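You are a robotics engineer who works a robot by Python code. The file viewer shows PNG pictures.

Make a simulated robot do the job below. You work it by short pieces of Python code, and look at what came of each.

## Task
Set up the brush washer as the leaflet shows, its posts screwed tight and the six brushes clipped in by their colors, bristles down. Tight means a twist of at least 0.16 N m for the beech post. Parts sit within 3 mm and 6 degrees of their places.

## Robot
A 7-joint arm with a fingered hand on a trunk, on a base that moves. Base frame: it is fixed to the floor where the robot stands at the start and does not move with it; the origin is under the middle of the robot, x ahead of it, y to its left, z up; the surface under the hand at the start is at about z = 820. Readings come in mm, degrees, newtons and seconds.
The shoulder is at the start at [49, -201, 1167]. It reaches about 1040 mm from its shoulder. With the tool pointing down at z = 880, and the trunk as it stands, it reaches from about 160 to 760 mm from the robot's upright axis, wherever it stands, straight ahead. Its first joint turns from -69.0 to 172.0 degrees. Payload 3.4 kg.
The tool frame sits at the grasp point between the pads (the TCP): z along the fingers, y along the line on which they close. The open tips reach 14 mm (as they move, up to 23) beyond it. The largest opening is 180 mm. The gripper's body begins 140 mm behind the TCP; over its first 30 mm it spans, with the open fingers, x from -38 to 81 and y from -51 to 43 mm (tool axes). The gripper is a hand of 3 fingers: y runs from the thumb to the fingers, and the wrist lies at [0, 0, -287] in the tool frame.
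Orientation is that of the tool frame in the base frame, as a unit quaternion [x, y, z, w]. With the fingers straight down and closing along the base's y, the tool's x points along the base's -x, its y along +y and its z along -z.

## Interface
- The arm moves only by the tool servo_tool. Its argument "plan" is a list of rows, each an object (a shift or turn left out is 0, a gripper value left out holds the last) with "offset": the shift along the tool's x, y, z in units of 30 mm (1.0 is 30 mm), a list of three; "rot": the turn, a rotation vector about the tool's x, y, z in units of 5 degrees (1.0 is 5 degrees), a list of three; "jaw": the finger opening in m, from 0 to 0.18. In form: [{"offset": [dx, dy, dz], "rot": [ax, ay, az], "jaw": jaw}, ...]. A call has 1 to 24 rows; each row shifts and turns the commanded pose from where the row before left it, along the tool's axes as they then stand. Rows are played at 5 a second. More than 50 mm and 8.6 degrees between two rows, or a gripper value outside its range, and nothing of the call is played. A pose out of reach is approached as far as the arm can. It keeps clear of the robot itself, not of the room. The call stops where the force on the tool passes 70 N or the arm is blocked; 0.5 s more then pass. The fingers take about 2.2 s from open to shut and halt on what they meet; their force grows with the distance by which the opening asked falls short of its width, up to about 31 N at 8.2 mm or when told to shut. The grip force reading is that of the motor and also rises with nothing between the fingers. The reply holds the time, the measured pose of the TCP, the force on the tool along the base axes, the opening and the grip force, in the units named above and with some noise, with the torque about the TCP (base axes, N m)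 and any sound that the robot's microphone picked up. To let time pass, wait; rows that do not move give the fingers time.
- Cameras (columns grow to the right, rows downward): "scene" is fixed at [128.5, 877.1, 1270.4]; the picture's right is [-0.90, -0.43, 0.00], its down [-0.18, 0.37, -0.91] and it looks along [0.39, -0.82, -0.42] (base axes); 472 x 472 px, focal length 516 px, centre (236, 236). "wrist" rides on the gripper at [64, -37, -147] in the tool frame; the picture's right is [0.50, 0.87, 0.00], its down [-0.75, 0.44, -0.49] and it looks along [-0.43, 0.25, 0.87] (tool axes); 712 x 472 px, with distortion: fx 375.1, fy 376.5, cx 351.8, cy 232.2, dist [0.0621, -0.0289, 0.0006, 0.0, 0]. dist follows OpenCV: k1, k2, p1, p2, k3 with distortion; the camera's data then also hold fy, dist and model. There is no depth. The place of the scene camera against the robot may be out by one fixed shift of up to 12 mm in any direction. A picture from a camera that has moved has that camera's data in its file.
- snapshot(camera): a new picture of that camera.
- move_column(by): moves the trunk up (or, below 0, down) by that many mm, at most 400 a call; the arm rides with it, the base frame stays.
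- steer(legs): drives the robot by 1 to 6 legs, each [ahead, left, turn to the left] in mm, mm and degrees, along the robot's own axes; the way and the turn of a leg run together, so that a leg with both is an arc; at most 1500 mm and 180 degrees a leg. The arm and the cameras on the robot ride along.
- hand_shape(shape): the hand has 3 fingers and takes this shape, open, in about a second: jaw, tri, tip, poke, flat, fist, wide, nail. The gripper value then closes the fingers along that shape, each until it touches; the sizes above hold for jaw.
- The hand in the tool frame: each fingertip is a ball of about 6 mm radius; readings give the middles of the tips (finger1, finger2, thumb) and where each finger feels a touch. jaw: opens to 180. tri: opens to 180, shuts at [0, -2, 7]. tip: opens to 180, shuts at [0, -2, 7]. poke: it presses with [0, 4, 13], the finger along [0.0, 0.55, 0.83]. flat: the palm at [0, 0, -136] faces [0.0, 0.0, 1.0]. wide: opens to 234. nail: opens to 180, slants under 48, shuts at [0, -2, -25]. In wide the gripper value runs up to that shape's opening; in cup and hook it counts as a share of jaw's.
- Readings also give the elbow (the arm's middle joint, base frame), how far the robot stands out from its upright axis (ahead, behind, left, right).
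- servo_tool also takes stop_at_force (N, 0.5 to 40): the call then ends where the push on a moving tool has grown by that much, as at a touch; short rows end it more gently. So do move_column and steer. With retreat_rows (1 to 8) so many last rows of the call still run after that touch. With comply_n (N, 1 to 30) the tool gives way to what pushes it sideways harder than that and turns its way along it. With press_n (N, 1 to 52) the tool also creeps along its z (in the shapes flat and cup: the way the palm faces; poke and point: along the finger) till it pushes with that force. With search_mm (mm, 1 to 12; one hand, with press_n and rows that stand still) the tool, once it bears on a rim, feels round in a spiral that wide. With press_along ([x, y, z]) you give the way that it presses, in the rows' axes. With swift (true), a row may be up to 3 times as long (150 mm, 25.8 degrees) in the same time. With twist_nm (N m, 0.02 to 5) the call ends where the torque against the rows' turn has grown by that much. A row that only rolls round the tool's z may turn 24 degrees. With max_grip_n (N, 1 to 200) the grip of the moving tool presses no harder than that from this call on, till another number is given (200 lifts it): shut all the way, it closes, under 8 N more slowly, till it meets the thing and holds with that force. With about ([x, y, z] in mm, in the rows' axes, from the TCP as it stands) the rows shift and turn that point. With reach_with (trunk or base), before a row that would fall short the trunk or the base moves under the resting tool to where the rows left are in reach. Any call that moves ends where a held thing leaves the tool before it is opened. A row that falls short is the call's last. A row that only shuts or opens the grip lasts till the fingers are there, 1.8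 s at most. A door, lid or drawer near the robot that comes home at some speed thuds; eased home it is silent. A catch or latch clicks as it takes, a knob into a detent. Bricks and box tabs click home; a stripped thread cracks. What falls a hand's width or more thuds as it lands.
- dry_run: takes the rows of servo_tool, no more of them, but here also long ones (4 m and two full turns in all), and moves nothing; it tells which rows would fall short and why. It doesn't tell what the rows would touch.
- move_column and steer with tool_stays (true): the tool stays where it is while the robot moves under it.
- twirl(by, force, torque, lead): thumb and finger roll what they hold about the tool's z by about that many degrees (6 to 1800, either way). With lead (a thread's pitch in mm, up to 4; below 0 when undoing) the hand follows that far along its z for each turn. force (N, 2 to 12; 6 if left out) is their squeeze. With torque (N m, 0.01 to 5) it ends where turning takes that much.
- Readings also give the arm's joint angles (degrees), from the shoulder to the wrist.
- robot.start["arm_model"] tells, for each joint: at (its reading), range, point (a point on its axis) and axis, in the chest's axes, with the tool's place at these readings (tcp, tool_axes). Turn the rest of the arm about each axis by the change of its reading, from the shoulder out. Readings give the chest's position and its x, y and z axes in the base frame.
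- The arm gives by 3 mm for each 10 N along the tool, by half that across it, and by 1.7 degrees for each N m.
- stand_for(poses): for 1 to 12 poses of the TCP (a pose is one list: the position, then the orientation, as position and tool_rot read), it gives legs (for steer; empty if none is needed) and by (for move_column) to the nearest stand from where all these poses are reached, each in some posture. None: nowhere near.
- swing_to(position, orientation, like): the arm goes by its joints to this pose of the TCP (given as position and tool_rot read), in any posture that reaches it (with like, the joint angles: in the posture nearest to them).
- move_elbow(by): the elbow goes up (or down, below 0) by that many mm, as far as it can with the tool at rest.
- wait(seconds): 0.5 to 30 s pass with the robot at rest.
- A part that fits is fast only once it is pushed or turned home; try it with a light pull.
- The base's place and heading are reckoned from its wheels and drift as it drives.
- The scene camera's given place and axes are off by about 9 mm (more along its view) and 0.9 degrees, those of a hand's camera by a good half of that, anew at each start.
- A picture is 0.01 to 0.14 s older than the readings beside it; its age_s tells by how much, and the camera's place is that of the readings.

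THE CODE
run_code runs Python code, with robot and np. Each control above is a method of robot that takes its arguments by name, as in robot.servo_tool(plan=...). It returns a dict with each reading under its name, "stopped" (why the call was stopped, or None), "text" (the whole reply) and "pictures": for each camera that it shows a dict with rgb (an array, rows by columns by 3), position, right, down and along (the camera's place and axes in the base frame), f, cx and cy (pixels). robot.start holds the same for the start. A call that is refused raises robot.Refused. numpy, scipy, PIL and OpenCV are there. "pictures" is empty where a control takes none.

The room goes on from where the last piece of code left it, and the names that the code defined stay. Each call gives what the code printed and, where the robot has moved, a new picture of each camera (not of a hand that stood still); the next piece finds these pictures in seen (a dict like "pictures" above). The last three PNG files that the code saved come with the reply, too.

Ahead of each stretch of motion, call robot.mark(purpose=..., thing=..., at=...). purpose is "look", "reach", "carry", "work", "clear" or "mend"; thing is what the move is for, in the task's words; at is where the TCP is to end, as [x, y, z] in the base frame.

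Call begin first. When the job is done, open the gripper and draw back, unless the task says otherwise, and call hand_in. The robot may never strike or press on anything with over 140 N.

Request:
begin()

```text
The code runs in /workdir/runs/start0.
time_s: 0.0
position: [427.2, -243.1, 1129.3]
tool_rot: [0.001, 1.0, 0.001, 0.0]
force: [-1.2, -0.7, -0.5]
wrist_torque: [-0.04, -0.03, 0.0]
opening: 180.0
gripper_force: 0.0
shape: jaw
fingertips: [[83.9, 48.7, 7.4], [-82.0, 47.8, 6.8], [-0.5, -96.1, 7.1]]
joint angles: [-3.4, 141.5, 18.2, 108.2, -40.4, 78.5, 115.9]
elbow: [123.9, -434.2, 1468.5]
trunk travel left (down, up): [-275.0, 267.0]
robot x, y, heading: [0.0, -0.7, 0.2]
stands out: [520.0, 256.0, 238.0, 523.0]
chest position: [32.2, -4.8, 1167.9]
chest axes: [[0.9952, 0.0004, -0.0981], [0.0, 1.0, 0.0045], [0.0981, -0.0044, 0.9952]]
at 0 s; pictures: scene, wrist
```

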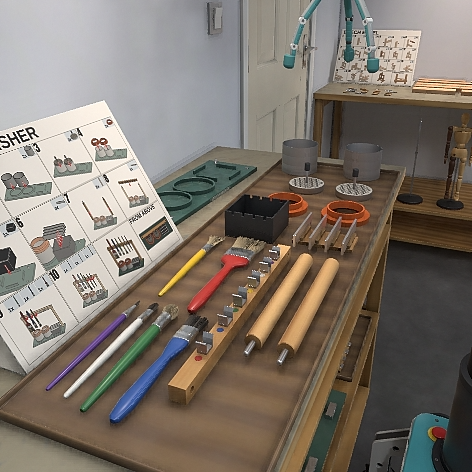

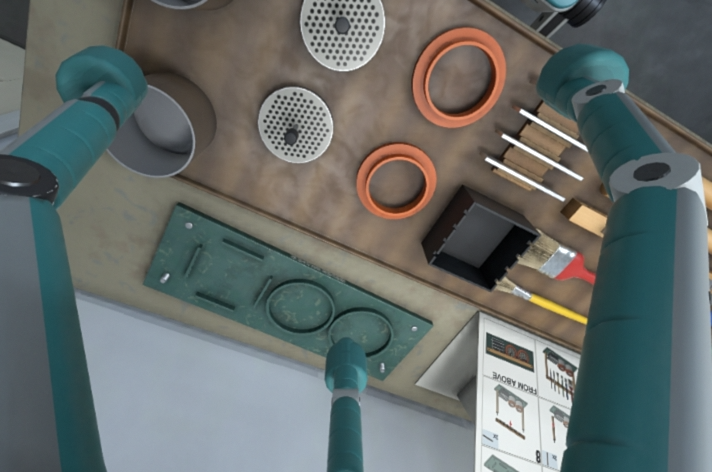

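```python
import numpy as np, cv2
from PIL import Image
st=robot.start
print(st.keys())
for k,v in st.items():
    if k not in('pictures','text'): print(k,v)
for c,p in st['pictures'].items():
    print(c,{k:v for k,v in p.items() if k!='rgb'})
def save(img,name,s=1,box=None):
    im=Image.fromarray(np.asarray(img).astype(np.uint8))
    if box: im=im.crop(box)
    im=im.resize((int(im.width*s),int(im.height*s)),Image.LANCZOS)
    im.save(name)
save(st['pictures']['scene']['rgb'],'a.png',3)
save(st['pictures']['wrist']['rgb'],'b.png',2.2)
save(st['pictures']['scene']['rgb'],'c.png',5,(0,90,200,380))
```

```text
dict_keys(['stopped', 'text', 'time_s', 'position', 'tool_rot', 'force', 'wrist_torque', 'opening', 'gripper_force', 'shape', 'fingertips', 'joint angles', 'elbow', 'trunk travel left (down, up)', 'robot x, y, heading', 'stands out', 'chest position', 'chest axes', 'pictures', 'arm_model'])
stopped None
time_s 0.0
position [427.2, -243.1, 1129.3]
tool_rot [0.001, 1.0, 0.001, 0.0]
force [-1.2, -0.7, -0.5]
wrist_torque [-0.04, -0.03, 0.0]
opening 180.0
gripper_force 0.0
shape jaw
fingertips [[83.9, 48.7, 7.4], [-82.0, 47.8, 6.8], [-0.5, -96.1, 7.1]]
joint angles [-3.4, 141.5, 18.2, 108.2, -40.4, 78.5, 115.9]
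elbow [123.9, -434.2, 1468.5]
trunk travel left (down, up) [-275.0, 267.0]
robot x, y, heading [0.0, -0.7, 0.2]
stands out [520.0, 256.0, 238.0, 523.0]
chest position [32.2, -4.8, 1167.9]
chest axes [[0.9952, 0.0004, -0.0981], [0.0, 1.0, 0.0045], [0.0981, -0.0044, 0.9952]]
arm_model {'at': [-3.4, 141.5, 18.21, 108.18, -40.4, 78.55, 115.91], 'range': [[-66.0, 170.0], [-23.0, 147.0], [-147.0, 147.0], [2.0, 144.0], [-164.0, 164.0], [-115.0, 115.0], [-172.0, 172.0]], 'point': [[17.1, -120.8, 0.9], [17.1, -195.7, 1.3], [22.2, -267.2, 91.8], [64.9, -426.1, 307.5], [178.0, -394.1, 320.0], [366.1, -231.6, 289.4], [371.6, -232.0, 234.7]], 'axis': [[-0.0004, -1.0, 0.0044], [-0.9984, 0.0007, 0.057], [0.0443, -0.619, 0.7841], [-0.2779, 0.7463, 0.6048], [0.8978, 0.4257, -0.1127], [-0.433, 0.9, -0.0503], [0.0999, -0.0075, -0.995]], 'slides': [False, False, False, False, False, False, False], 'tcp': [394.8, -233.7, 3.6], 'tool_axes': [[-0.995, 0.0011, -0.0999], [0.0019, 1.0, -0.0074], [0.0999, -0.0075, -0.995]]}
scene {'position': array([ 128.5,  877.1, 1270.4]), 'right': array([-0.9015, -0.4327,  0.    ]), 'down': array([-0.1797,  0.3744, -0.9097]), 'along': array([ 0.3936, -0.8201, -0.4153]), 'f': 516.2, 'cx': 236.0, 'cy': 236.0, 'age_s': 0.099}
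wrist {'position': array([ 364.7, -282.6, 1277.7]), 'right': array([-0.4984,  0.867 ,  0.0013]), 'down': array([0.7546, 0.4331, 0.4931]), 'along': array([ 0.4269,  0.2467, -0.87  ]), 'f': 375.1, 'cx': 351.8, 'cy': 232.2, 'fy': 376.5, 'dist': array([ 0.0621, -0.0289,  0.0006,  0.    ,  0.    ]), 'model': 'radial', 'age_s': 0.026}
at 0 s; pictures: a.png, b.png, c.png
```

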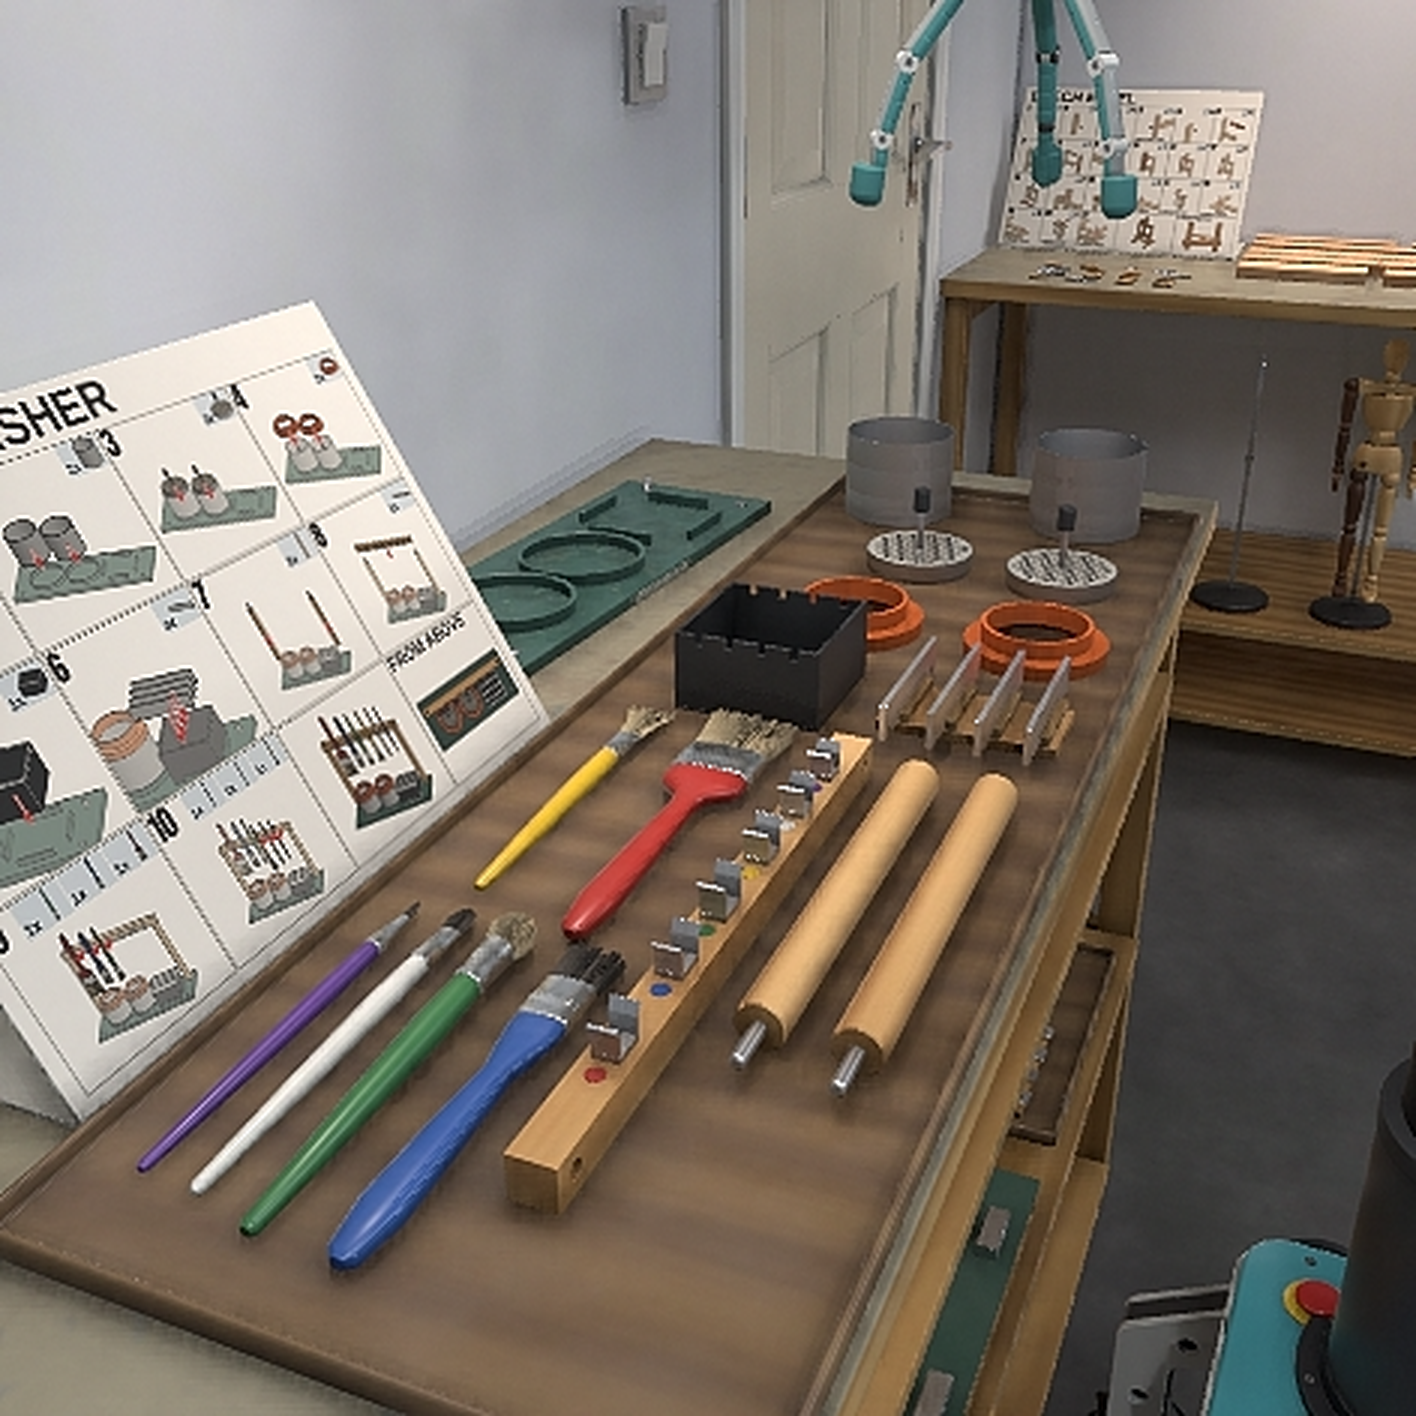

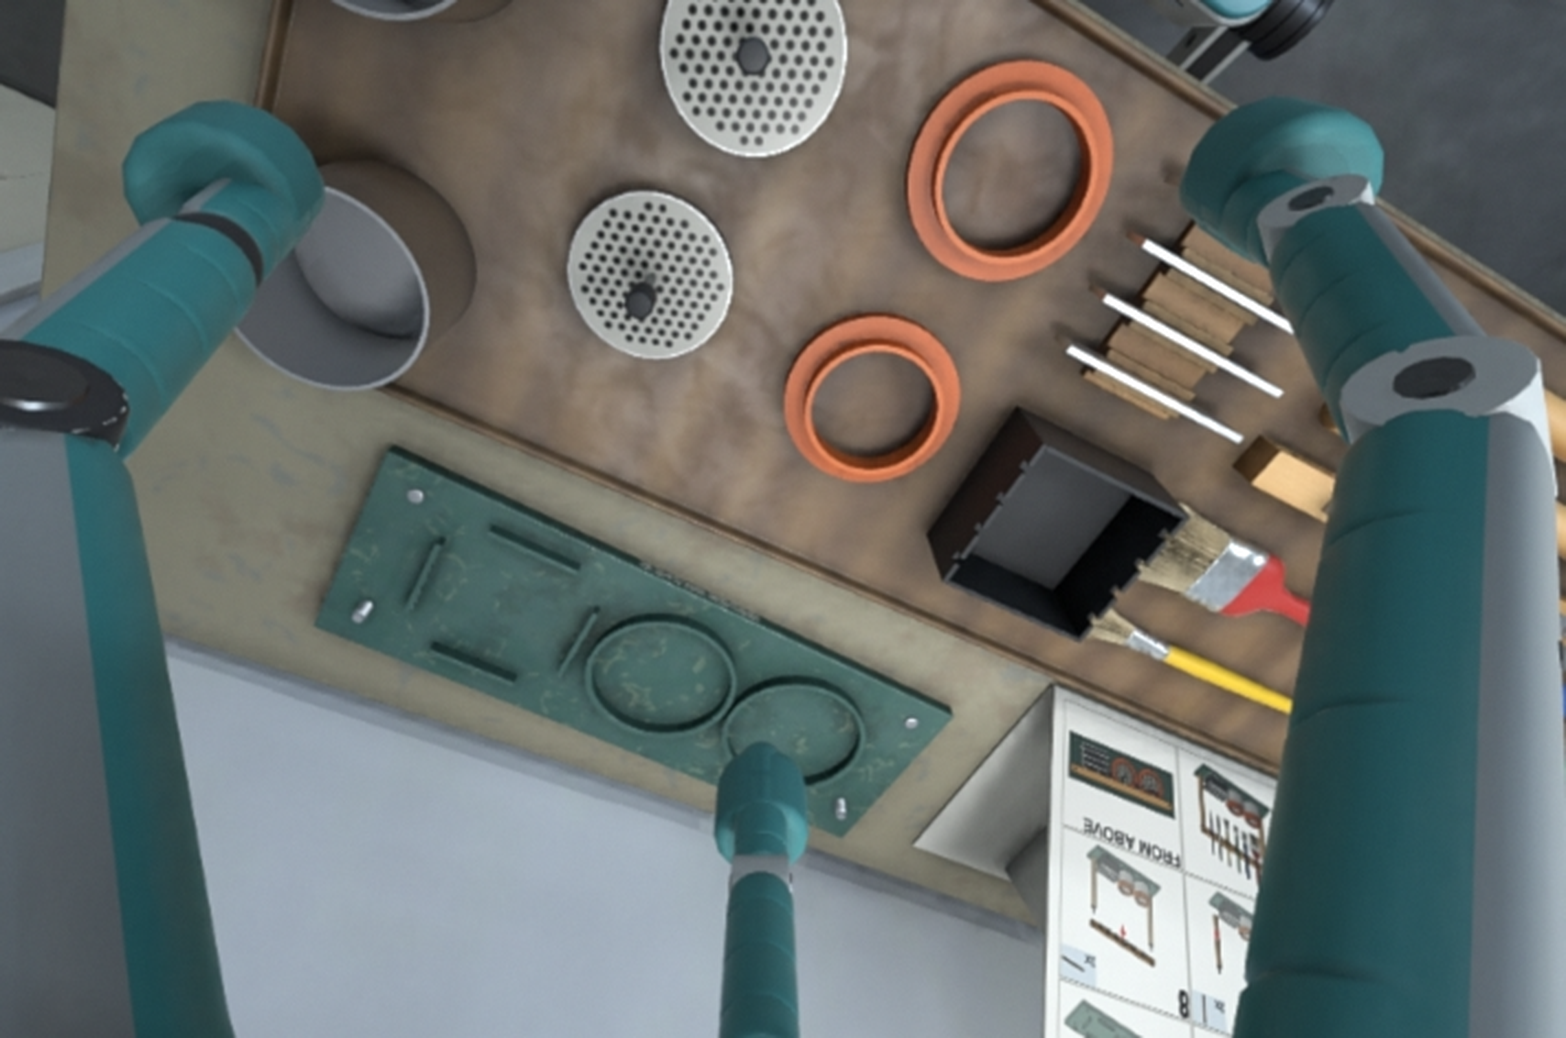

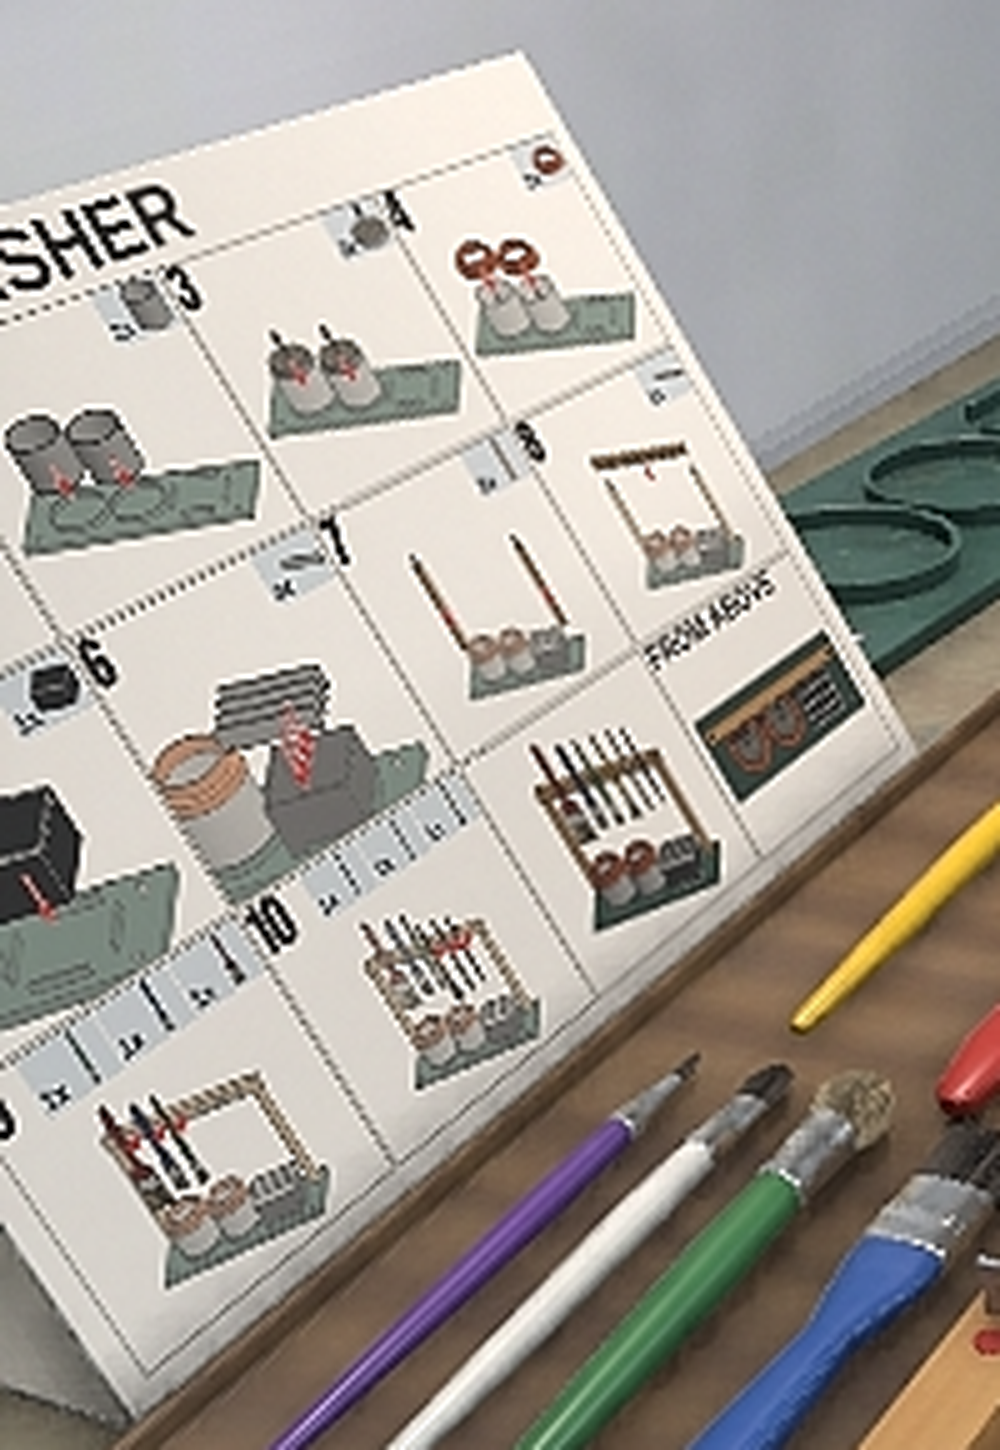

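```python
from scipy.spatial.transform import Rotation as Rot
from PIL import ImageDraw
def ray(p,u,v):
    fx=p['f'];fy=p.get('fy',fx)
    if 'dist' in p:
        K=np.array([[fx,0,p['cx']],[0,fy,p['cy']],[0,0,1.]])
        x,y=cv2.undistortPoints(np.array([[[u,v]]],float),K,np.array(p['dist'],float))[0,0]
    else: x,y=(u-p['cx'])/fx,(v-p['cy'])/fy
    d=x*np.array(p['right'])+y*np.array(p['down'])+np.array(p['along'])
    return np.array(p['position'],float),d/np.linalg.norm(d)
def onz(p,u,v,z):
    o,d=ray(p,u,v); return o+d*(z-o[2])/d[2]
def proj(p,P):
    P=np.asarray(P,float)-np.array(p['position'])
    Z=P@np.array(p['along']);x=P@np.array(p['right'])/Z;y=P@np.array(p['down'])/Z
    if 'dist' in p:
        k1,k2,p1,p2,k3=p['dist'];r2=np.minimum(x*x+y*y,2.5);g=1+k1*r2+k2*r2*r2
        x,y=x*g+2*p1*x*y+p2*(r2+2*x*x),y*g+p1*(r2+2*y*y)+2*p2*x*y
    u=p['f']*x+p['cx'];v=p.get('fy',p['f'])*y+p['cy']
    u=np.where(Z>0,u,-1e4)
    return np.stack([u,v],-1)
def tri(obs):
    A=np.zeros((3,3));b=np.zeros(3);R=[]
    for p,u,v in obs:
        o,d=ray(p,u,v);M=np.eye(3)-np.outer(d,d);A+=M;b+=M@o;R.append((M,o))
    X=np.linalg.solve(A,b)
    return X,[round(float(np.linalg.norm(M@(X-o))),2) for M,o in R]
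def ortho(p,z,xr,yr,s=2,name=None,grid=50):
    # picture: up=+x, left=+y
    xs=xr[1]-(np.arange(int((xr[1]-xr[0])*s))+.5)/s; ys=yr[1]-(np.arange(int((yr[1]-yr[0])*s))+.5)/s
    X,Y=np.meshgrid(xs,ys,indexing='ij')
    uv=proj(p,np.stack([X,Y,np.full_like(X,z)],-1)).astype(np.float32)
    im=cv2.remap(np.ascontiguousarray(p['rgb']),uv[...,0],uv[...,1],cv2.INTER_CUBIC)
    if name:
        I=Image.fromarray(im);D=ImageDraw.Draw(I,'RGBA')
        if grid:
            for x in range(int(np.ceil(xr[0]/grid))*grid,int(xr[1]),grid):
                D.line([(0,(xr[1]-x)*s),(I.width,(xr[1]-x)*s)],fill=(255,255,0,70));D.text((2,(xr[1]-x)*s),str(x),fill=(255,255,0,255))
            for y in range(int(np.ceil(yr[0]/grid))*grid,int(yr[1]),grid):
                D.line([((yr[1]-y)*s,0),((yr[1]-y)*s,I.height)],fill=(255,255,0,70));D.text(((yr[1]-y)*s+2,2),str(y),fill=(255,255,0,255))
        I.save(name)
    return im
S0=st['pictures']['scene'];W0=st['pictures']['wrist']
ortho(S0,825,(200,850),(-550,600),1.4,'a.png')
ortho(W0,825,(200,850),(-550,600),1.4,'b.png')
print(tri([(S0,922/3,497/3),(W0,640/2.2,302/2.2)]))
print(tri([(S0,1067/3,515/3),(W0,752/2.2,55/2.2)]))
print(tri([(S0,648/3,483/3),(W0,360/2.2,612/2.2)]))
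print(tri([(S0,549/3,722/3),(W0,1054/2.2,686/2.2)]))
```

```text
(array([ 488.88059729, -282.31501141,  906.30963845]), [5.19, 5.19])
(array([ 376.0476174 , -285.87256146,  907.36543849]), [1.36, 1.36])
(array([ 770.69165259, -348.93340121,  860.0475796 ]), [9.34, 9.34])
(array([616.11752219,  87.6367874 , 833.37302873]), [8.48, 8.48])
at 0 s; pictures: a.png, b.png
```

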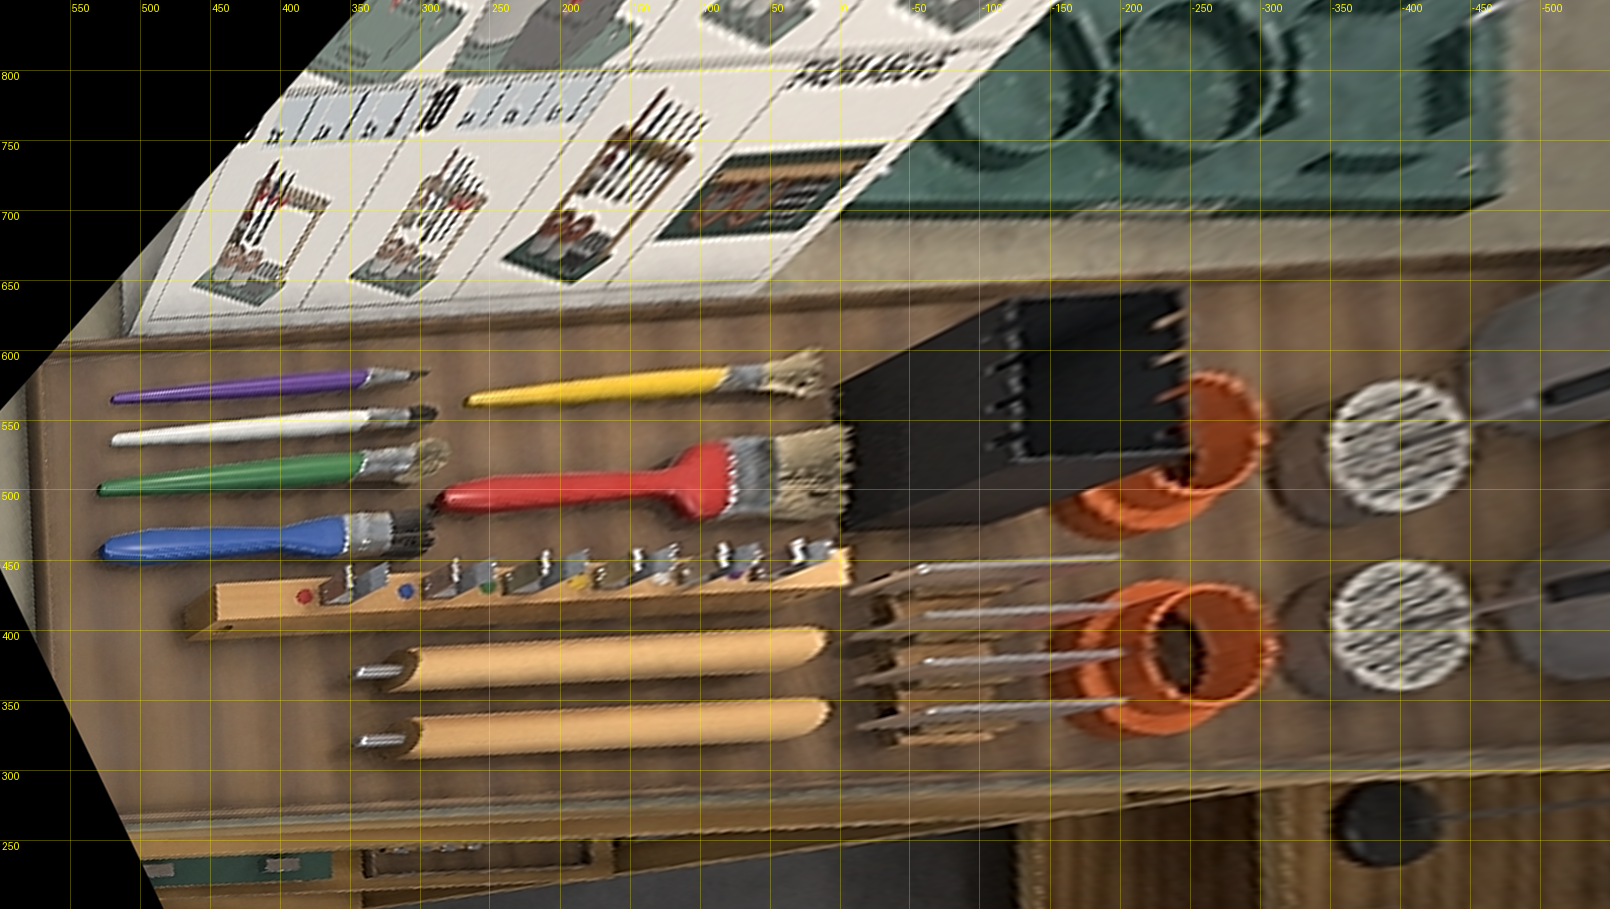

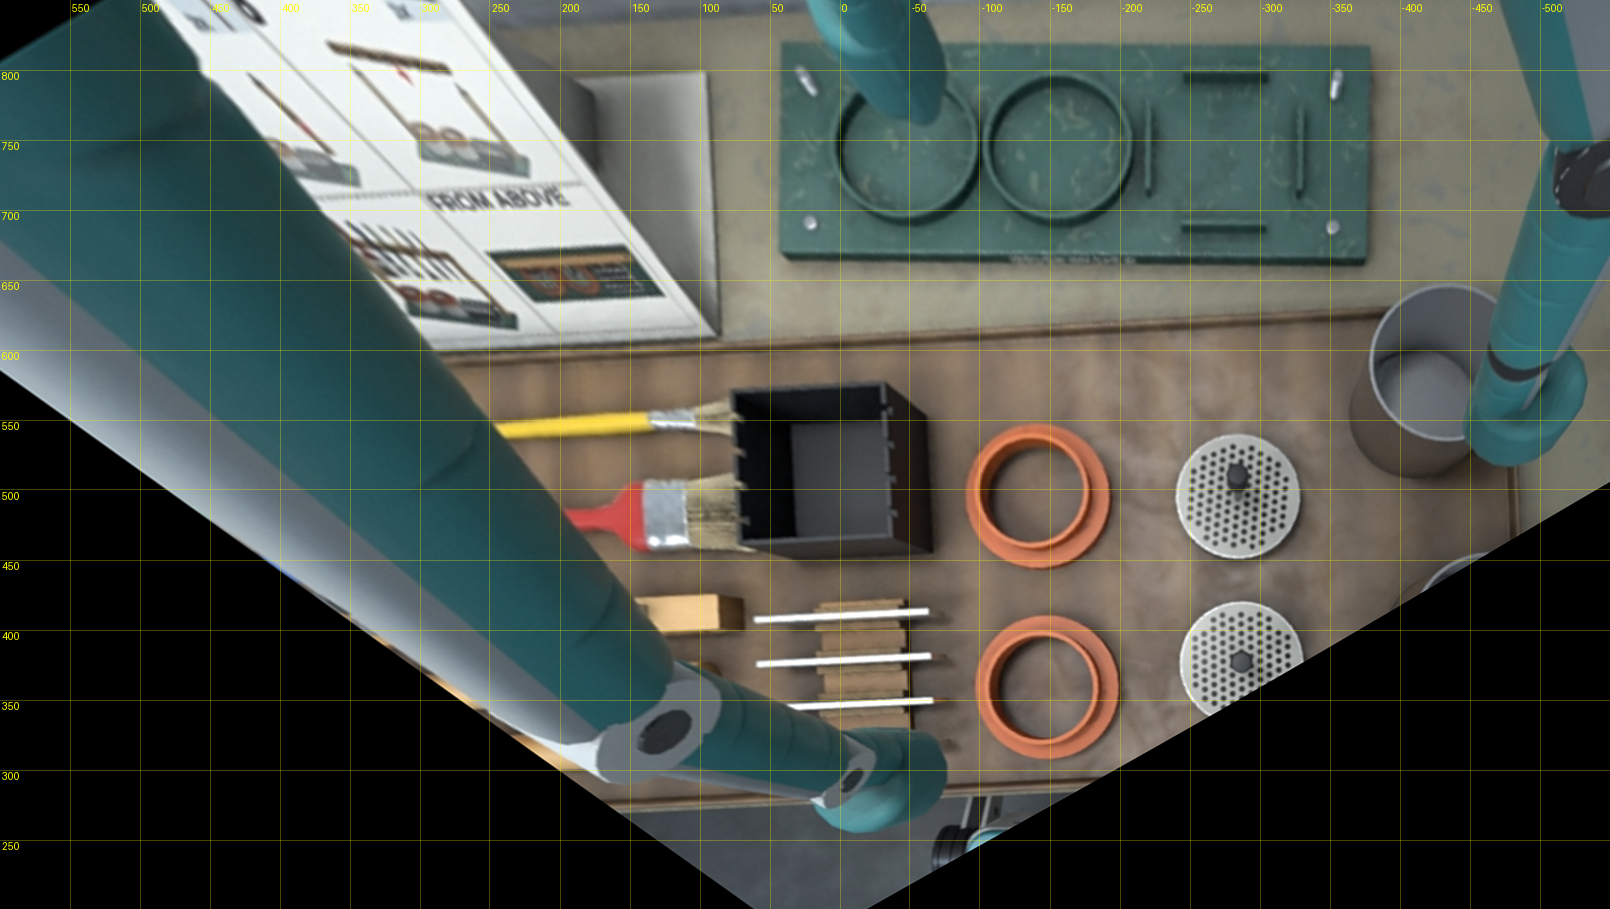

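```python
def onplane(p,u,v,P0,n):
    o,d=ray(p,u,v); n=np.array(n,float); return o+d*((np.array(P0)-o)@n)/(d@n)
print(onz(S0,549/3,722/3,825),onz(S0,80/3,1125/3,825))
print(onplane(S0,313/3,300/3,(0,75,0),(0,1,0)))
def Rq(q): return Rot.from_quat(q).as_matrix()
def Rz(a): return Rot.from_euler('z',a,degrees=True).as_matrix()
def Ry(a): return Rot.from_euler('y',a,degrees=True).as_matrix()
def Rx(a): return Rot.from_euler('x',a,degrees=True).as_matrix()
RD=np.diag([-1.,1,-1])
def down(yaw): return Rz(yaw)@RD
cur={'p':np.array(st['position']),'R':Rq(st['tool_rot'])}
last=st
def mkrows(p0,R0,poses):
    rows=[]
    for item in poses:
        p,R=item[0],item[1]
        r={'offset':(R0.T@(np.array(p)-p0)/30).tolist(),'rot':(Rot.from_matrix(R0.T@R).as_rotvec(degrees=True)/5).tolist()}
        if len(item)>2 and item[2] is not None: r['jaw']=float(item[2])/1000
        rows.append(r);p0,R0=np.array(p,float),R
    return rows
def dry(poses,p0=None,R0=None):
    r=robot.dry_run(plan=mkrows(cur['p'] if p0 is None else p0,cur['R'] if R0 is None else R0,poses))
    print(r['text']); return r
Rl=Ry(-25)@down(-30)
print(Rl@np.array([-0.43,0.25,0.87]))
r=dry([((520,0,1090),Ry(-8)@down(-30)),((575,295,1030),Rl)])
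print(r.keys())
import inspect
print([m for m in dir(robot) if not m.startswith('_')])
```

```text
[638.06278728  64.92115033 825.        ] [607.98964278 510.25410483 825.        ]
[ 794.18356885   75.         1096.13574526]
[ 0.81846715  0.00150635 -0.57828129]
would fall short: row 1, 2 (row 1: joint 2, 7 at its end (1 is at the shoulder); short by 62.0 mm and 7.0 degrees; another posture of the arm reaches the last pose; with reach_with the robot looks for a place from which the rows are in reach)
fingertips at the last pose, as now bent (base frame): [[533.0, 378.0, 1004.0], [663.0, 296.0, 1065.0], [533.0, 212.0, 1004.0]]
dict_keys(['stopped', 'text', 'would fall short', 'fingertips at the last pose, as now bent (base frame)', 'pictures'])
['Refused', 'start']
at 0 s; pictures: scene, wrist
```

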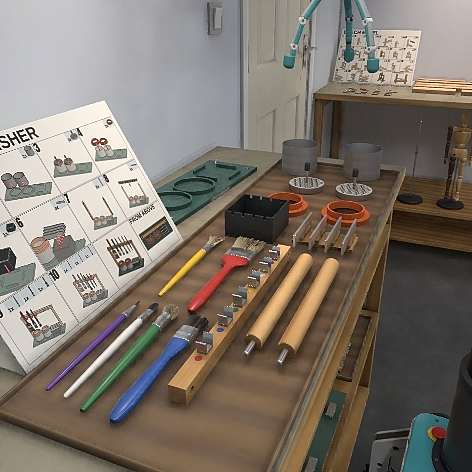

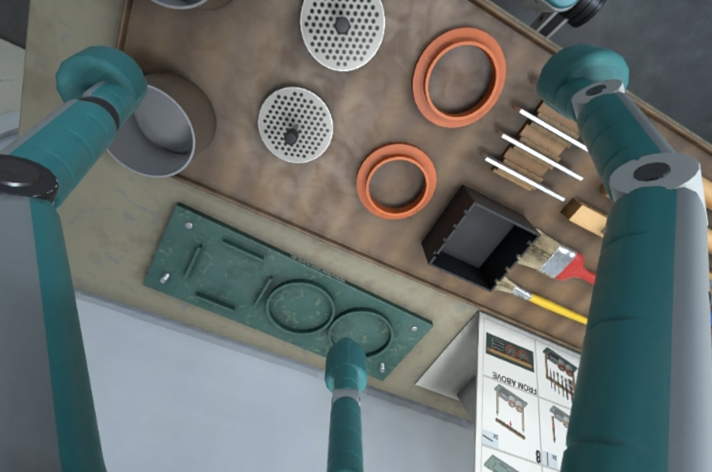

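```python
from scipy.optimize import least_squares
AM=st['arm_model']
Q0=np.array(AM['at']);LIM=np.array(AM['range']);PT=np.array(AM['point']);AX=np.array(AM['axis']);AX/=np.linalg.norm(AX,axis=1)[:,None]
T0=np.array(AM['tcp']);RT0=Rot.from_matrix(np.array(AM['tool_axes']).T).as_matrix()
def rodr(a,t):
    K=np.array([[0,-a[2],a[1]],[a[2],0,-a[0]],[-a[1],a[0],0]]);return np.eye(3)+np.sin(t)*K+(1-np.cos(t))*K@K
def chest(r=None):
    r=r or last
    return np.array(r['chest position']),Rot.from_matrix(np.array(r['chest axes']).T).as_matrix()
def fk(q,ch=None,full=False):
    c,C=ch or chest()
    R=C.copy();t=c.copy();pts=[];axs=[]
    for i in range(7):
        pts.append(R@PT[i]+t);axs.append(R@AX[i])
        Ri=rodr(AX[i],np.radians(q[i]-Q0[i]))
        t=t+R@(PT[i]-Ri@PT[i]);R=R@Ri
    p=R@T0+t;Rt=R@RT0
    return (p,Rt,np.array(pts),np.array(axs)) if full else (p,Rt)
def ik(p,R,q0,ch=None,w=0.02,it=60):
    q=np.array(q0,float);ch=ch or chest()
    for k in range(it):
        pp,RR,pts,axs=fk(q,ch,True)
        e=np.r_[np.array(p)-pp,300*Rot.from_matrix(R@RR.T).as_rotvec()]
        J=np.vstack([np.cross(axs,pp-pts).T,300*axs.T])
        mid=LIM.mean(1);half=(LIM[:,1]-LIM[:,0])/2
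        g=-((q-mid)/half)**5*0.15
        free=np.ones(7,bool)
        for _ in range(3):
            Jf=J*free
            Ji=Jf.T@np.linalg.inv(Jf@Jf.T+25*np.eye(6))
            dq=Ji@e+((np.eye(7)-Ji@Jf)@g*free)*(k<it-10)
            bad=((q>=LIM[:,1]-1e-6)&(dq>0))|((q<=LIM[:,0]+1e-6)&(dq<0))
            if not (bad&free).any():break
            free&=~bad
        dq=np.degrees(dq);m=np.abs(dq).max()
        if m>15:dq*=15/m
        q=np.clip(q+dq,LIM[:,0],LIM[:,1])
    pp,RR,pts,axs=fk(q,ch,True)
    return q,np.linalg.norm(pp-p),np.degrees(Rot.from_matrix(R@RR.T).magnitude()),pts[3]
np.set_printoptions(precision=1,suppress=True,linewidth=160)
print(fk(Q0,full=True))
for yaw in (-30,0,45,90,135,180,225):
  for P in ((550,-410,880),(745,-50,900),(780,20,1090),(780,-350,1090),(500,400,840),(350,150,840)):
    q,e,a,el=ik(P,down(yaw),Q0);print(yaw,P,q,round(e,1),round(a,1),el)
```

```text
(array([ 425.4, -238.3, 1131.7]), array([[-1.,  0.,  0.],
       [ 0.,  1., -0.],
       [-0., -0., -1.]]), array([[  49.3, -125.6, 1166.6],
       [  49.3, -200.5, 1166.6],
       [  63.3, -272.4, 1255.9],
       [ 126.9, -432.2, 1465.6],
       [ 240.7, -400.2, 1467.1],
       [ 424.9, -237.5, 1419. ],
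       [ 425. , -237.7, 1364. ]]), array([[ 0. , -1. , -0. ],
       [-1. ,  0. ,  0.2],
       [ 0.1, -0.6,  0.8],
       [-0.2,  0.7,  0.6],
       [ 0.9,  0.4, -0.2],
       [-0.4,  0.9, -0. ],
       [ 0. , -0. , -1. ]]))
-30 (550, -410, 880) [-36.6 130.6  12.   87.7 -53.9  58.8 127. ] 0.0 0.0 [ 243.7 -488.5 1335.2]
-30 (745, -50, 900) [-66.  147.   61.8  75.3 -68.4  63.8 155.7] 82.2 13.7 [ 374.8 -386.4 1259.6]
-30 (780, 20, 1090) [-66.  147.   84.1  71.7 -74.3  77.6 158.9] 119.0 21.4 [ 372.9 -383.3 1271.4]
-30 (780, -350, 1090) [-66.  147.   83.4  32.1 -84.1  98.8 119.1] 34.4 6.2 [ 373.1 -383.4 1271. ]
-30 (500, 400, 840) [-66.  147.   57.9 111.3 -61.9  27.6 172. ] 290.5 39.7 [ 374.9 -387.3 1257.6]
-30 (350, 150, 840) [-66.  147.   56.7 113.4 -62.   46.8 172. ] 113.1 26.0 [ 374.9 -387.6 1257. ]
0 (550, -410, 880) [-38.1 127.9  16.5  87.3 -57.8  61.5  99. ] 0.0 0.0 [ 239.6 -498.6 1321.7]
0 (745, -50, 900) [-66.  147.   61.8  75.3 -68.4  63.8 125.7] 82.2 13.7 [ 374.8 -386.4 1259.6]
0 (780, 20, 1090) [-66.  147.   84.1  71.7 -74.3  77.6 128.9] 119.0 21.4 [ 372.9 -383.3 1271.4]
0 (780, -350, 1090) [-66.  147.   83.4  32.1 -84.1  98.8  89.1] 34.5 6.2 [ 373.1 -383.4 1271. ]
0 (500, 400, 840) [-66.  147.   67.9 115.6 -82.5  37.5 170.5] 300.2 35.5 [ 374.6 -385.2 1262.7]
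0 (350, 150, 840) [-66.  147.   66.  122.6 -79.6  53.3 172. ] 116.6 17.6 [ 374.7 -385.5 1261.7]
45 (550, -410, 880) [-38.9 126.9  18.4  87.1 -59.3  62.6  54.6] 0.0 0.0 [ 238.2 -502.3 1316.3]
45 (745, -50, 900) [-66.  147.   61.8  75.3 -68.4  63.8  80.7] 82.2 13.7 [ 374.8 -386.4 1259.6]
45 (780, 20, 1090) [-66.  147.   84.1  71.7 -74.3  77.6  83.9] 119.1 21.4 [ 372.9 -383.3 1271.4]
45 (780, -350, 1090) [-66.  147.   83.4  32.1 -84.1  98.8  44.1] 34.5 6.2 [ 373.1 -383.4 1271. ]
45 (500, 400, 840) [-66.  147.   67.8 115.4 -81.9  37.3 124.8] 299.7 35.6 [ 374.6 -385.2 1262.7]
45 (350, 150, 840) [-66.  147.   66.7 124.  -81.7  53.6 130.7] 116.9 17.4 [ 374.7 -385.4 1262.1]
90 (550, -410, 880) [-39.1 126.6  19.   87.1 -59.8  62.9   9.8] 0.0 0.0 [ 237.8 -503.4 1314.6]
90 (745, -50, 900) [-66.  147.   61.8  75.3 -68.4  63.8  35.7] 82.3 13.7 [ 374.8 -386.4 1259.6]
90 (780, 20, 1090) [-66.  147.   84.1  71.7 -74.3  77.6  38.9] 119.1 21.4 [ 372.9 -383.3 1271.4]
90 (780, -350, 1090) [-66.  147.   83.4  32.1 -84.1  98.8  -0.9] 34.5 6.2 [ 373.1 -383.4 1271. ]
90 (500, 400, 840) [-66.  147.   67.2 114.5 -79.6  36.7  77.1] 298.5 35.8 [ 374.6 -385.3 1262.4]
90 (350, 150, 840) [-66.  147.   66.7 124.  -81.7  53.6  85.7] 116.9 17.4 [ 374.7 -385.4 1262.1]
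135 (550, -410, 880) [-39.3 126.3  19.5  87.  -60.2  63.2 -35. ] 0.0 0.0 [ 237.3 -504.4 1313.1]
135 (745, -50, 900) [-66.  147.   61.8  75.3 -68.4  63.8  -9.3] 82.3 13.7 [ 374.8 -386.4 1259.6]
135 (780, 20, 1090) [-66.  147.   84.1  71.7 -74.3  77.6  -6.1] 119.1 21.4 [ 372.9 -383.3 1271.4]
135 (780, -350, 1090) [-66.  147.   83.4  32.2 -84.1  98.8 -45.9] 34.5 6.2 [ 373.1 -383.4 1271. ]
135 (500, 400, 840) [-66.  147.   67.7 115.3 -81.8  37.3  34.6] 299.6 35.7 [ 374.6 -385.2 1262.6]
135 (350, 150, 840) [-66.  147.   66.7 124.  -81.7  53.6  40.7] 116.9 17.4 [ 374.7 -385.4 1262.1]
180 (550, -410, 880) [-37.2 125.1  26.5 107.7 109.6 -63.1 123.6] 0.0 0.0 [ 228.4 -507.3 1318.1]
180 (745, -50, 900) [-66.  147.   67.5  95.5 100.8 -64.7 149.1] 75.5 12.7 [ 374.6 -385.2 1262.5]
180 (780, 20, 1090) [-66.  147.   88.7  92.2 100.4 -78.5 150.4] 112.8 20.3 [ 372.2 -383.2 1273.9]
180 (780, -350, 1090) [-66.  147.   86.6  53.   97.1 -99.7 110.4] 28.3 5.1 [ 372.6 -383.3 1272.7]
180 (500, 400, 840) [-66.  147.   63.9 127.8  93.5 -30.7 172. ] 288.0 38.5 [ 374.8 -385.9 1260.6]
180 (350, 150, 840) [-66.  147.   68.5 133.1 104.1 -53.3 172. ] 116.3 22.4 [ 374.6 -385.1 1263. ]
225 (550, -410, 880) [-29.7 147.  -26.  102.9   9.4  30.7 172. ] 35.9 14.0 [ 254.4 -421.9 1407.6]
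225 (745, -50, 900) [-66.  147.   67.5  95.5 100.8 -64.7 104.1] 75.5 12.7 [ 374.6 -385.2 1262.5]
225 (780, 20, 1090) [-66.  147.   88.7  92.2 100.4 -78.5 105.4] 112.8 20.3 [ 372.2 -383.2 1273.9]
225 (780, -350, 1090) [-41.8 147.   -5.7  54.9   8.2  66.1 172. ] 90.9 32.1 [ 307.  -412.8 1360.8]
225 (500, 400, 840) [-66.  147.   69.2 130.6  88.4 -37.8 142. ] 291.2 34.7 [ 374.5 -385.  1263.4]
225 (350, 150, 840) [-66.  147.   65.2 144.   70.7 -56.9 172. ] 123.4 22.3 [ 374.7 -385.7 1261.3]
at 0 s; pictures: none, as the robot has not moved
```

```python
rng=np.random.default_rng(0)
def margin(q): return float(np.min(np.minimum(q-LIM[:,0],LIM[:,1]-q)))
def allik(p,R,n=14,ch=None,show=True):
    out=[]
    for i in range(n):
        q,e,a,el=ik(p,R,rng.uniform(LIM[:,0]*.8,LIM[:,1]*.8),ch,it=70)
        if e<2 and a<1 and not any(np.abs(q-o[0]).max()<25 for o in out): out.append((q,el))
    if show:
        for q,el in out: print('   ',q,'m',round(margin(q)),'elbow',el)
    return out
for P in ((550,-410,880),(745,-50,900),(780,20,1090),(780,-350,1090),(500,400,840),(350,150,840)):
    print(P);allik(P,down(90))
print('look');allik((575,295,1030),Rl)
```

```text
(550, -410, 880)
    [ 97.3  68.5 -92.4  85.5 -89.3  89.4  17. ] m 26 elbow [ 220.4 -546.7 1170.7]
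    [  83.3   69.6  -75.1  108.3   87.1  -94.6 -142. ] m 20 elbow [ 210.3 -550.5 1140.2]
    [-38.6 127.2  17.8  87.1 -58.9  62.3   9.4] m 20 elbow [ 238.6 -501.2 1317.9]
    [ -41.2  120.8   33.6  107.9  105.5  -67.9 -144.8] m 25 elbow [ 222.2 -522.  1292.7]
    [ 82.3 -23.   74.7 108.2  98.7 103.2 -82.5] m 0 elbow [ 407.8  -78.6 1091.1]
(745, -50, 900)
    [118.7 -23.  145.8  54.3  43.1  70.4 -11.7] m 0 elbow [ 391.7  -66.7 1284.5]
    [  97.1   11.4  -89.5   58.9   90.9  -91.5 -132.5] m 23 elbow [ 432.6 -245.4 1177.3]
    [ 99.7   8.4 -99.4  32.6 -80.4  88.8  23.8] m 26 elbow [ 433.9 -225.1 1189.5]
    [ 75.7 -23.   34.   54.4 136.3 113.1 -12. ] m 0 elbow [ 398.1  -66.6 1069.1]
(780, 20, 1090)
(780, -350, 1090)
(500, 400, 840)
(350, 150, 840)
    [ 100.8    3.1 -100.9  102.2  -87.    78.5   98.3] m 26 elbow [ 434.1 -189.9 1196.3]
    [ 103.3    4.4 -102.1  124.5   90.   -76.2  -60.7] m 19 elbow [ 432.7 -199.1 1212.1]
look
    [114.8 -15.2 -93.6  80.9  84.9 -87.1  36.5] m 8 elbow [ 392.4  -68.5 1284.7]
at 0 s; pictures: none, as the robot has not moved
```

```python
R0t=Rq(st['tool_rot'])
CAMt=R0t.T@(W0['position']-np.array(st['position'])); CAMR=Rot.from_matrix(R0t.T@np.array([W0['right'],W0['down'],W0['along']]).T).as_matrix()
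print(CAMt);print(np.round(CAMR,3).tolist())
def lookpose(c,target,roll):
    a=np.array(target,float)-c;a/=np.linalg.norm(a)
    r=np.cross(a,[0,0,1.]);r/=np.linalg.norm(r);d=np.cross(a,r)
    Rc=np.array([r,d,a]).T@Rz(roll);R=Rc@CAMR.T
    return np.array(c)-R@CAMt,R
qB=[100,10,-95,70,-85,85,60]
for c in ((450,250,1130),(470,220,1160)):
  for roll in range(-180,180,30):
    p,R=lookpose(np.array(c,float),(700,295,955),roll)
    q,e,a,el=ik(p,R,qB);print(c,roll,p,R[:,2].round(2).tolist(),q,round(e,1),round(a,1),el)
```

```text
[  62.4  -39.3 -148.5]
[[0.5, -0.754, -0.426], [0.866, 0.436, 0.246], [0.0, -0.492, 0.87]]
(450, 250, 1130) -180 [ 578.7  276.1 1028.8] [0.43, 0.08, -0.9] [  83.6  -18.2  -49.    71.  -145.8  112.2  172. ] 0.0 0.0 [ 403.8  -57.  1113.5]
(450, 250, 1130) -150 [ 579.4  280.4 1030.9] [0.42, 0.33, -0.84] [ 153.2  -18.2 -147.    89.3   -5.2   22.   172. ] 2.3 1.2 [ 264.4  -63.5 1456.5]
(450, 250, 1130) -120 [ 581.5  283.  1034.5] [0.49, 0.52, -0.7] [ 116.2    8.8 -106.   111.9   57.8  -49.4   99.7] 0.0 0.0 [ 412.5 -228.8 1294.5]
(450, 250, 1130) -90 [ 584.2  283.2 1038.5] [0.62, 0.61, -0.49] [ 109.4   11.   -94.4  103.5 -132.2   50.7  -61.2] 0.0 0.0 [ 422.4 -242.2 1256.7]
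(450, 250, 1130) -60 [ 586.9  281.  1041.8] [0.77, 0.57, -0.29] [ 111.     6.2 -100.3  111.7 -156.    63.6  -11.3] 0.0 0.0 [ 422.7 -210.7 1264.4]
(450, 250, 1130) -30 [ 588.9  277.  1043.6] [0.9, 0.41, -0.14] [ 122.4  -10.1 -113.   109.3 -157.    80.1   37.7] 0.0 0.0 [ 388.1 -103.9 1324.7]
(450, 250, 1130) 0 [ 589.6  272.2 1043.4] [0.98, 0.18, -0.09] [ 122.4  -20.9 -113.6   99.2 -147.8   92.8   64.9] 0.0 0.0 [ 366.4  -35.9 1313.1]
(450, 250, 1130) 30 [ 588.9  267.9 1041.2] [0.99, -0.07, -0.14] [ 110.5  -23.  -103.8   87.5 -149.7  106.5   76.8] 0.0 0.0 [ 381.6  -21.4 1247.9]
(450, 250, 1130) 60 [ 586.9  265.3 1037.7] [0.92, -0.27, -0.29] [  99.5  -23.   -90.2   79.1 -156.1  115.    88.3] 7.6 1.7 [ 390.1  -20.6 1190.7]
(450, 250, 1130) 90 [ 584.1  265.1 1033.7] [0.79, -0.36, -0.49] [ 100.6  -23.   -83.8   71.6 -145.6  115.   111.8] 16.8 3.1 [ 389.3  -20.8 1200.6]
(450, 250, 1130) 120 [ 581.4  267.3 1030.4] [0.64, -0.32, -0.7] [ 102.2  -23.   -76.9   58.6 -134.6  114.1  138. ] 34.1 7.4 [ 388.1  -21.4 1213.5]
(450, 250, 1130) 150 [ 579.4  271.3 1028.5] [0.51, -0.16, -0.85] [118.1 -20.7 -97.1  56.7 -96.3  91.1 162.7] 0.0 0.0 [ 372.6  -34.4 1296.7]
(470, 220, 1160) -180 [ 583.7  260.1 1046.2] [0.33, 0.11, -0.94] [ 122.8   -8.5 -103.9   63.   -73.7   74.6  171.9] 0.0 0.0 [ 386.9 -112.6 1332. ]
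(470, 220, 1160) -150 [ 584.1  264.5 1048.2] [0.29, 0.35, -0.89] [ 146.4  -10.9 -142.6   82.   -12.9   34.3  166.9] 0.0 0.0 [ 304.9 -108.9 1441.1]
(470, 220, 1160) -120 [ 586.   267.5 1051.5] [0.35, 0.56, -0.75] [ 151.    -7.6 -145.   106.2   53.9    6.6  127.4] 0.0 0.0 [ 285.7 -131.1 1463.8]
(470, 220, 1160) -90 [ 589.1  268.2 1055.2] [0.48, 0.67, -0.56] [ 98.1  18.1 -92.3 116.3  44.9 -51.5 114.1] 0.0 0.0 [ 424.6 -289.7 1182.4]
(470, 220, 1160) -60 [ 592.4  266.5 1058.3] [0.65, 0.66, -0.37] [ 102.9   16.4  -89.   109.3 -143.1   51.5  -35. ] 0.0 0.0 [ 424.2 -278.4 1216. ]
(470, 220, 1160) -30 [ 595.1  262.8 1060. ] [0.82, 0.52, -0.24] [ 115.7    5.2 -103.5  113.5 -157.5   67.9   21. ] 0.0 0.0 [ 414.1 -204.1 1292.9]
(470, 220, 1160) 0 [ 596.4  258.2 1059.8] [0.93, 0.3, -0.19] [ 124.7  -10.  -110.4  107.  -148.4   82.    59.6] 0.0 0.0 [ 381.1 -104.4 1339.1]
(470, 220, 1160) 30 [ 596.1  253.8 1057.8] [0.97, 0.06, -0.24] [ 124.8  -18.1 -108.4   95.  -135.5   90.6   81.5] 0.0 0.0 [ 365.1  -52.3 1332.1]
(470, 220, 1160) 60 [ 594.1  250.8 1054.5] [0.91, -0.15, -0.38] [ 123.8  -22.4 -105.4   81.1 -122.8   94.5   98.8] 0.0 0.0 [ 356.   -25.1 1322.3]
(470, 220, 1160) 90 [ 591.   250.1 1050.8] [0.78, -0.26, -0.56] [ 119.5  -23.   -99.    68.6 -115.8   98.6  113.4] 0.0 0.0 [ 363.5  -21.  1301.1]
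(470, 220, 1160) 120 [ 587.7  251.8 1047.7] [0.61, -0.25, -0.75] [ 121.7  -22.1 -100.2   59.2  -99.5   93.7  131.4] 0.0 0.0 [ 360.9  -26.5 1313.9]
(470, 220, 1160) 150 [ 585.   255.5 1046. ] [0.45, -0.11, -0.89] [120.3 -16.7 -98.3  57.2 -89.   88.8 150.6] 0.0 0.0 [ 377.5  -59.8 1313.5]
at 0 s; pictures: none, as the robot has not moved
```

```python
pL,RL=lookpose(np.array((465,235,1150.)),(700,295,965),160)
qL,e,a,el=ik(pL,RL,[120,-16,-98,57,-89,89,150]);print(pL,RL[:,2],qL,e,a)
def jpath(qa,qb,n=11):
    for t in np.linspace(0,1,n):
        q=np.array(qa)+(np.array(qb)-qa)*t;p,R,pts,_=fk(q,full=True);print(round(t,2),p,R[:,2].round(2).tolist(),'elbow',pts[3],'wrist',pts[5])
jpath(Q0,qL)
qM,e,a,el=ik((430,-240,1130),down(0),[100,50,-95,100,-85,85,100]);print(qM,e)
jpath(Q0,qM)
def quat(R): return Rot.from_matrix(R).as_quat().tolist()
r=robot.stand_for(poses=[[780,20,1100]+quat(down(90)),[780,-352,1100]+quat(down(90))]);print(r['text'])
r=robot.stand_for(poses=[[780,20,1100]+quat(down(90))]);print(r['text'])
```

```text
[ 587.1  265.8 1042.2] [ 0.4 -0.1 -0.9] [119.4 -15.9 -97.6  57.7 -89.1  86.3 163.1] 4.0990372275064023e-13 2.758304237850394e-14
0.0 [ 425.4 -238.3 1131.7] [0.0, -0.0, -1.0] elbow [ 126.9 -432.2 1465.6] wrist [ 424.9 -237.5 1419. ]
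0.1 [ 447.5 -332.2 1150.9] [0.16, 0.18, -0.97] elbow [  67.6 -510.6 1396. ] wrist [ 401.1 -383.1 1429.7]
0.2 [ 463.9 -393.9 1125.1] [0.27, 0.35, -0.9] elbow [  45.2 -563.  1299.6] wrist [ 386.8 -494.4 1382.9]
0.3 [ 495.3 -401.9 1072.4] [0.31, 0.51, -0.8] elbow [  67.2 -584.9 1198.4] wrist [ 407.6 -548.9 1303.1]
0.4 [ 543.6 -349.  1021. ] [0.27, 0.65, -0.72] elbow [ 129.8 -574.7 1115.2] wrist [ 467.4 -534.7 1226.5]
0.5 [ 593.  -244.8  992.4] [0.16, 0.73, -0.67] elbow [ 218.3 -533.4 1068.1] wrist [ 546.9 -453.8 1184. ]
0.6 [ 623.4 -111.6  989.9] [0.03, 0.73, -0.69] elbow [ 311.5 -465.2 1065.3] wrist [ 614.5 -320.2 1187.1]
0.7 [ 625.7   23.  1001.6] [-0.06, 0.63, -0.78] elbow [ 387.4 -376.2 1104. ] wrist [ 641.8 -156.8 1225.1]
0.8 [ 608.2  135.9 1013.4] [-0.03, 0.43, -0.9] elbow [ 428.3 -274.2 1170.9] wrist [ 616.9   11.5 1272.2]
0.9 [ 590.5  215.8 1022.8] [0.15, 0.18, -0.97] elbow [ 425.6 -167.5 1246.4] wrist [ 548.8  162.8 1302. ]
1.0 [ 587.1  265.8 1042.2] [0.44, -0.06, -0.9] elbow [ 381.3  -64.6 1309.3] wrist [ 460.6  283.3 1299.5]
[ 136.    58.7 -103.2  104.5  -64.3  105.6  137. ] 3.2155493553843715e-13
0.0 [ 425.4 -238.3 1131.7] [0.0, -0.0, -1.0] elbow [ 126.9 -432.2 1465.6] wrist [ 424.9 -237.5 1419. ]
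0.1 [ 409.1 -311.7 1155.8] [0.08, 0.07, -0.99] elbow [  57.7 -478.6 1434.4] wrist [ 385.6 -333.1 1441.3]
0.2 [ 387.7 -361.  1156. ] [0.14, 0.18, -0.97] elbow [   8.7 -517.9 1382.8] wrist [ 347.4 -412.6 1435.7]
0.3 [ 373.6 -383.8 1139.1] [0.17, 0.3, -0.94] elbow [ -14.1 -549.  1320.6] wrist [ 324.  -469.1 1408.9]
0.4 [ 371.7 -381.5 1116.2] [0.17, 0.41, -0.9] elbow [  -9.1 -570.8 1259.2] wrist [ 322.6 -498.6 1373.9]
0.5 [ 380.1 -359.3 1097. ] [0.13, 0.49, -0.86] elbow [  20.6 -583.2 1209.7] wrist [ 341.7 -499.9 1344.6]
0.6 [ 393.4 -325.1 1086.7] [0.07, 0.52, -0.85] elbow [  67.7 -586.  1180.8] wrist [ 373.1 -474.9 1330.9]
0.7 [ 406.3 -288.1 1085.9] [0.0, 0.49, -0.87] elbow [ 122.2 -579.6 1177.5] wrist [ 405.2 -428.7 1336.3]
0.8 [ 416.3 -257.3 1092.9] [-0.04, 0.39, -0.92] elbow [ 173.3 -564.6 1200.5] wrist [ 428.  -368.5 1357.4]
0.9 [ 423.9 -239.8 1106.9] [-0.04, 0.22, -0.97] elbow [ 210.7 -542.1 1246.4] wrist [ 436.2 -302.7 1386.9]
1.0 [ 430. -240. 1130.] [-0.0, -0.0, -1.0] elbow [ 226.6 -513.  1308.1] wrist [ 430.  -240.1 1417.2]
legs: [[0.0, -150.0, 0.0], [0.0, 0.0, 90.0]]
by: 200.0
legs: [[0.0, 0.0, 90.0]]
by: 100.0
at 0 s; pictures: scene, wrist
```

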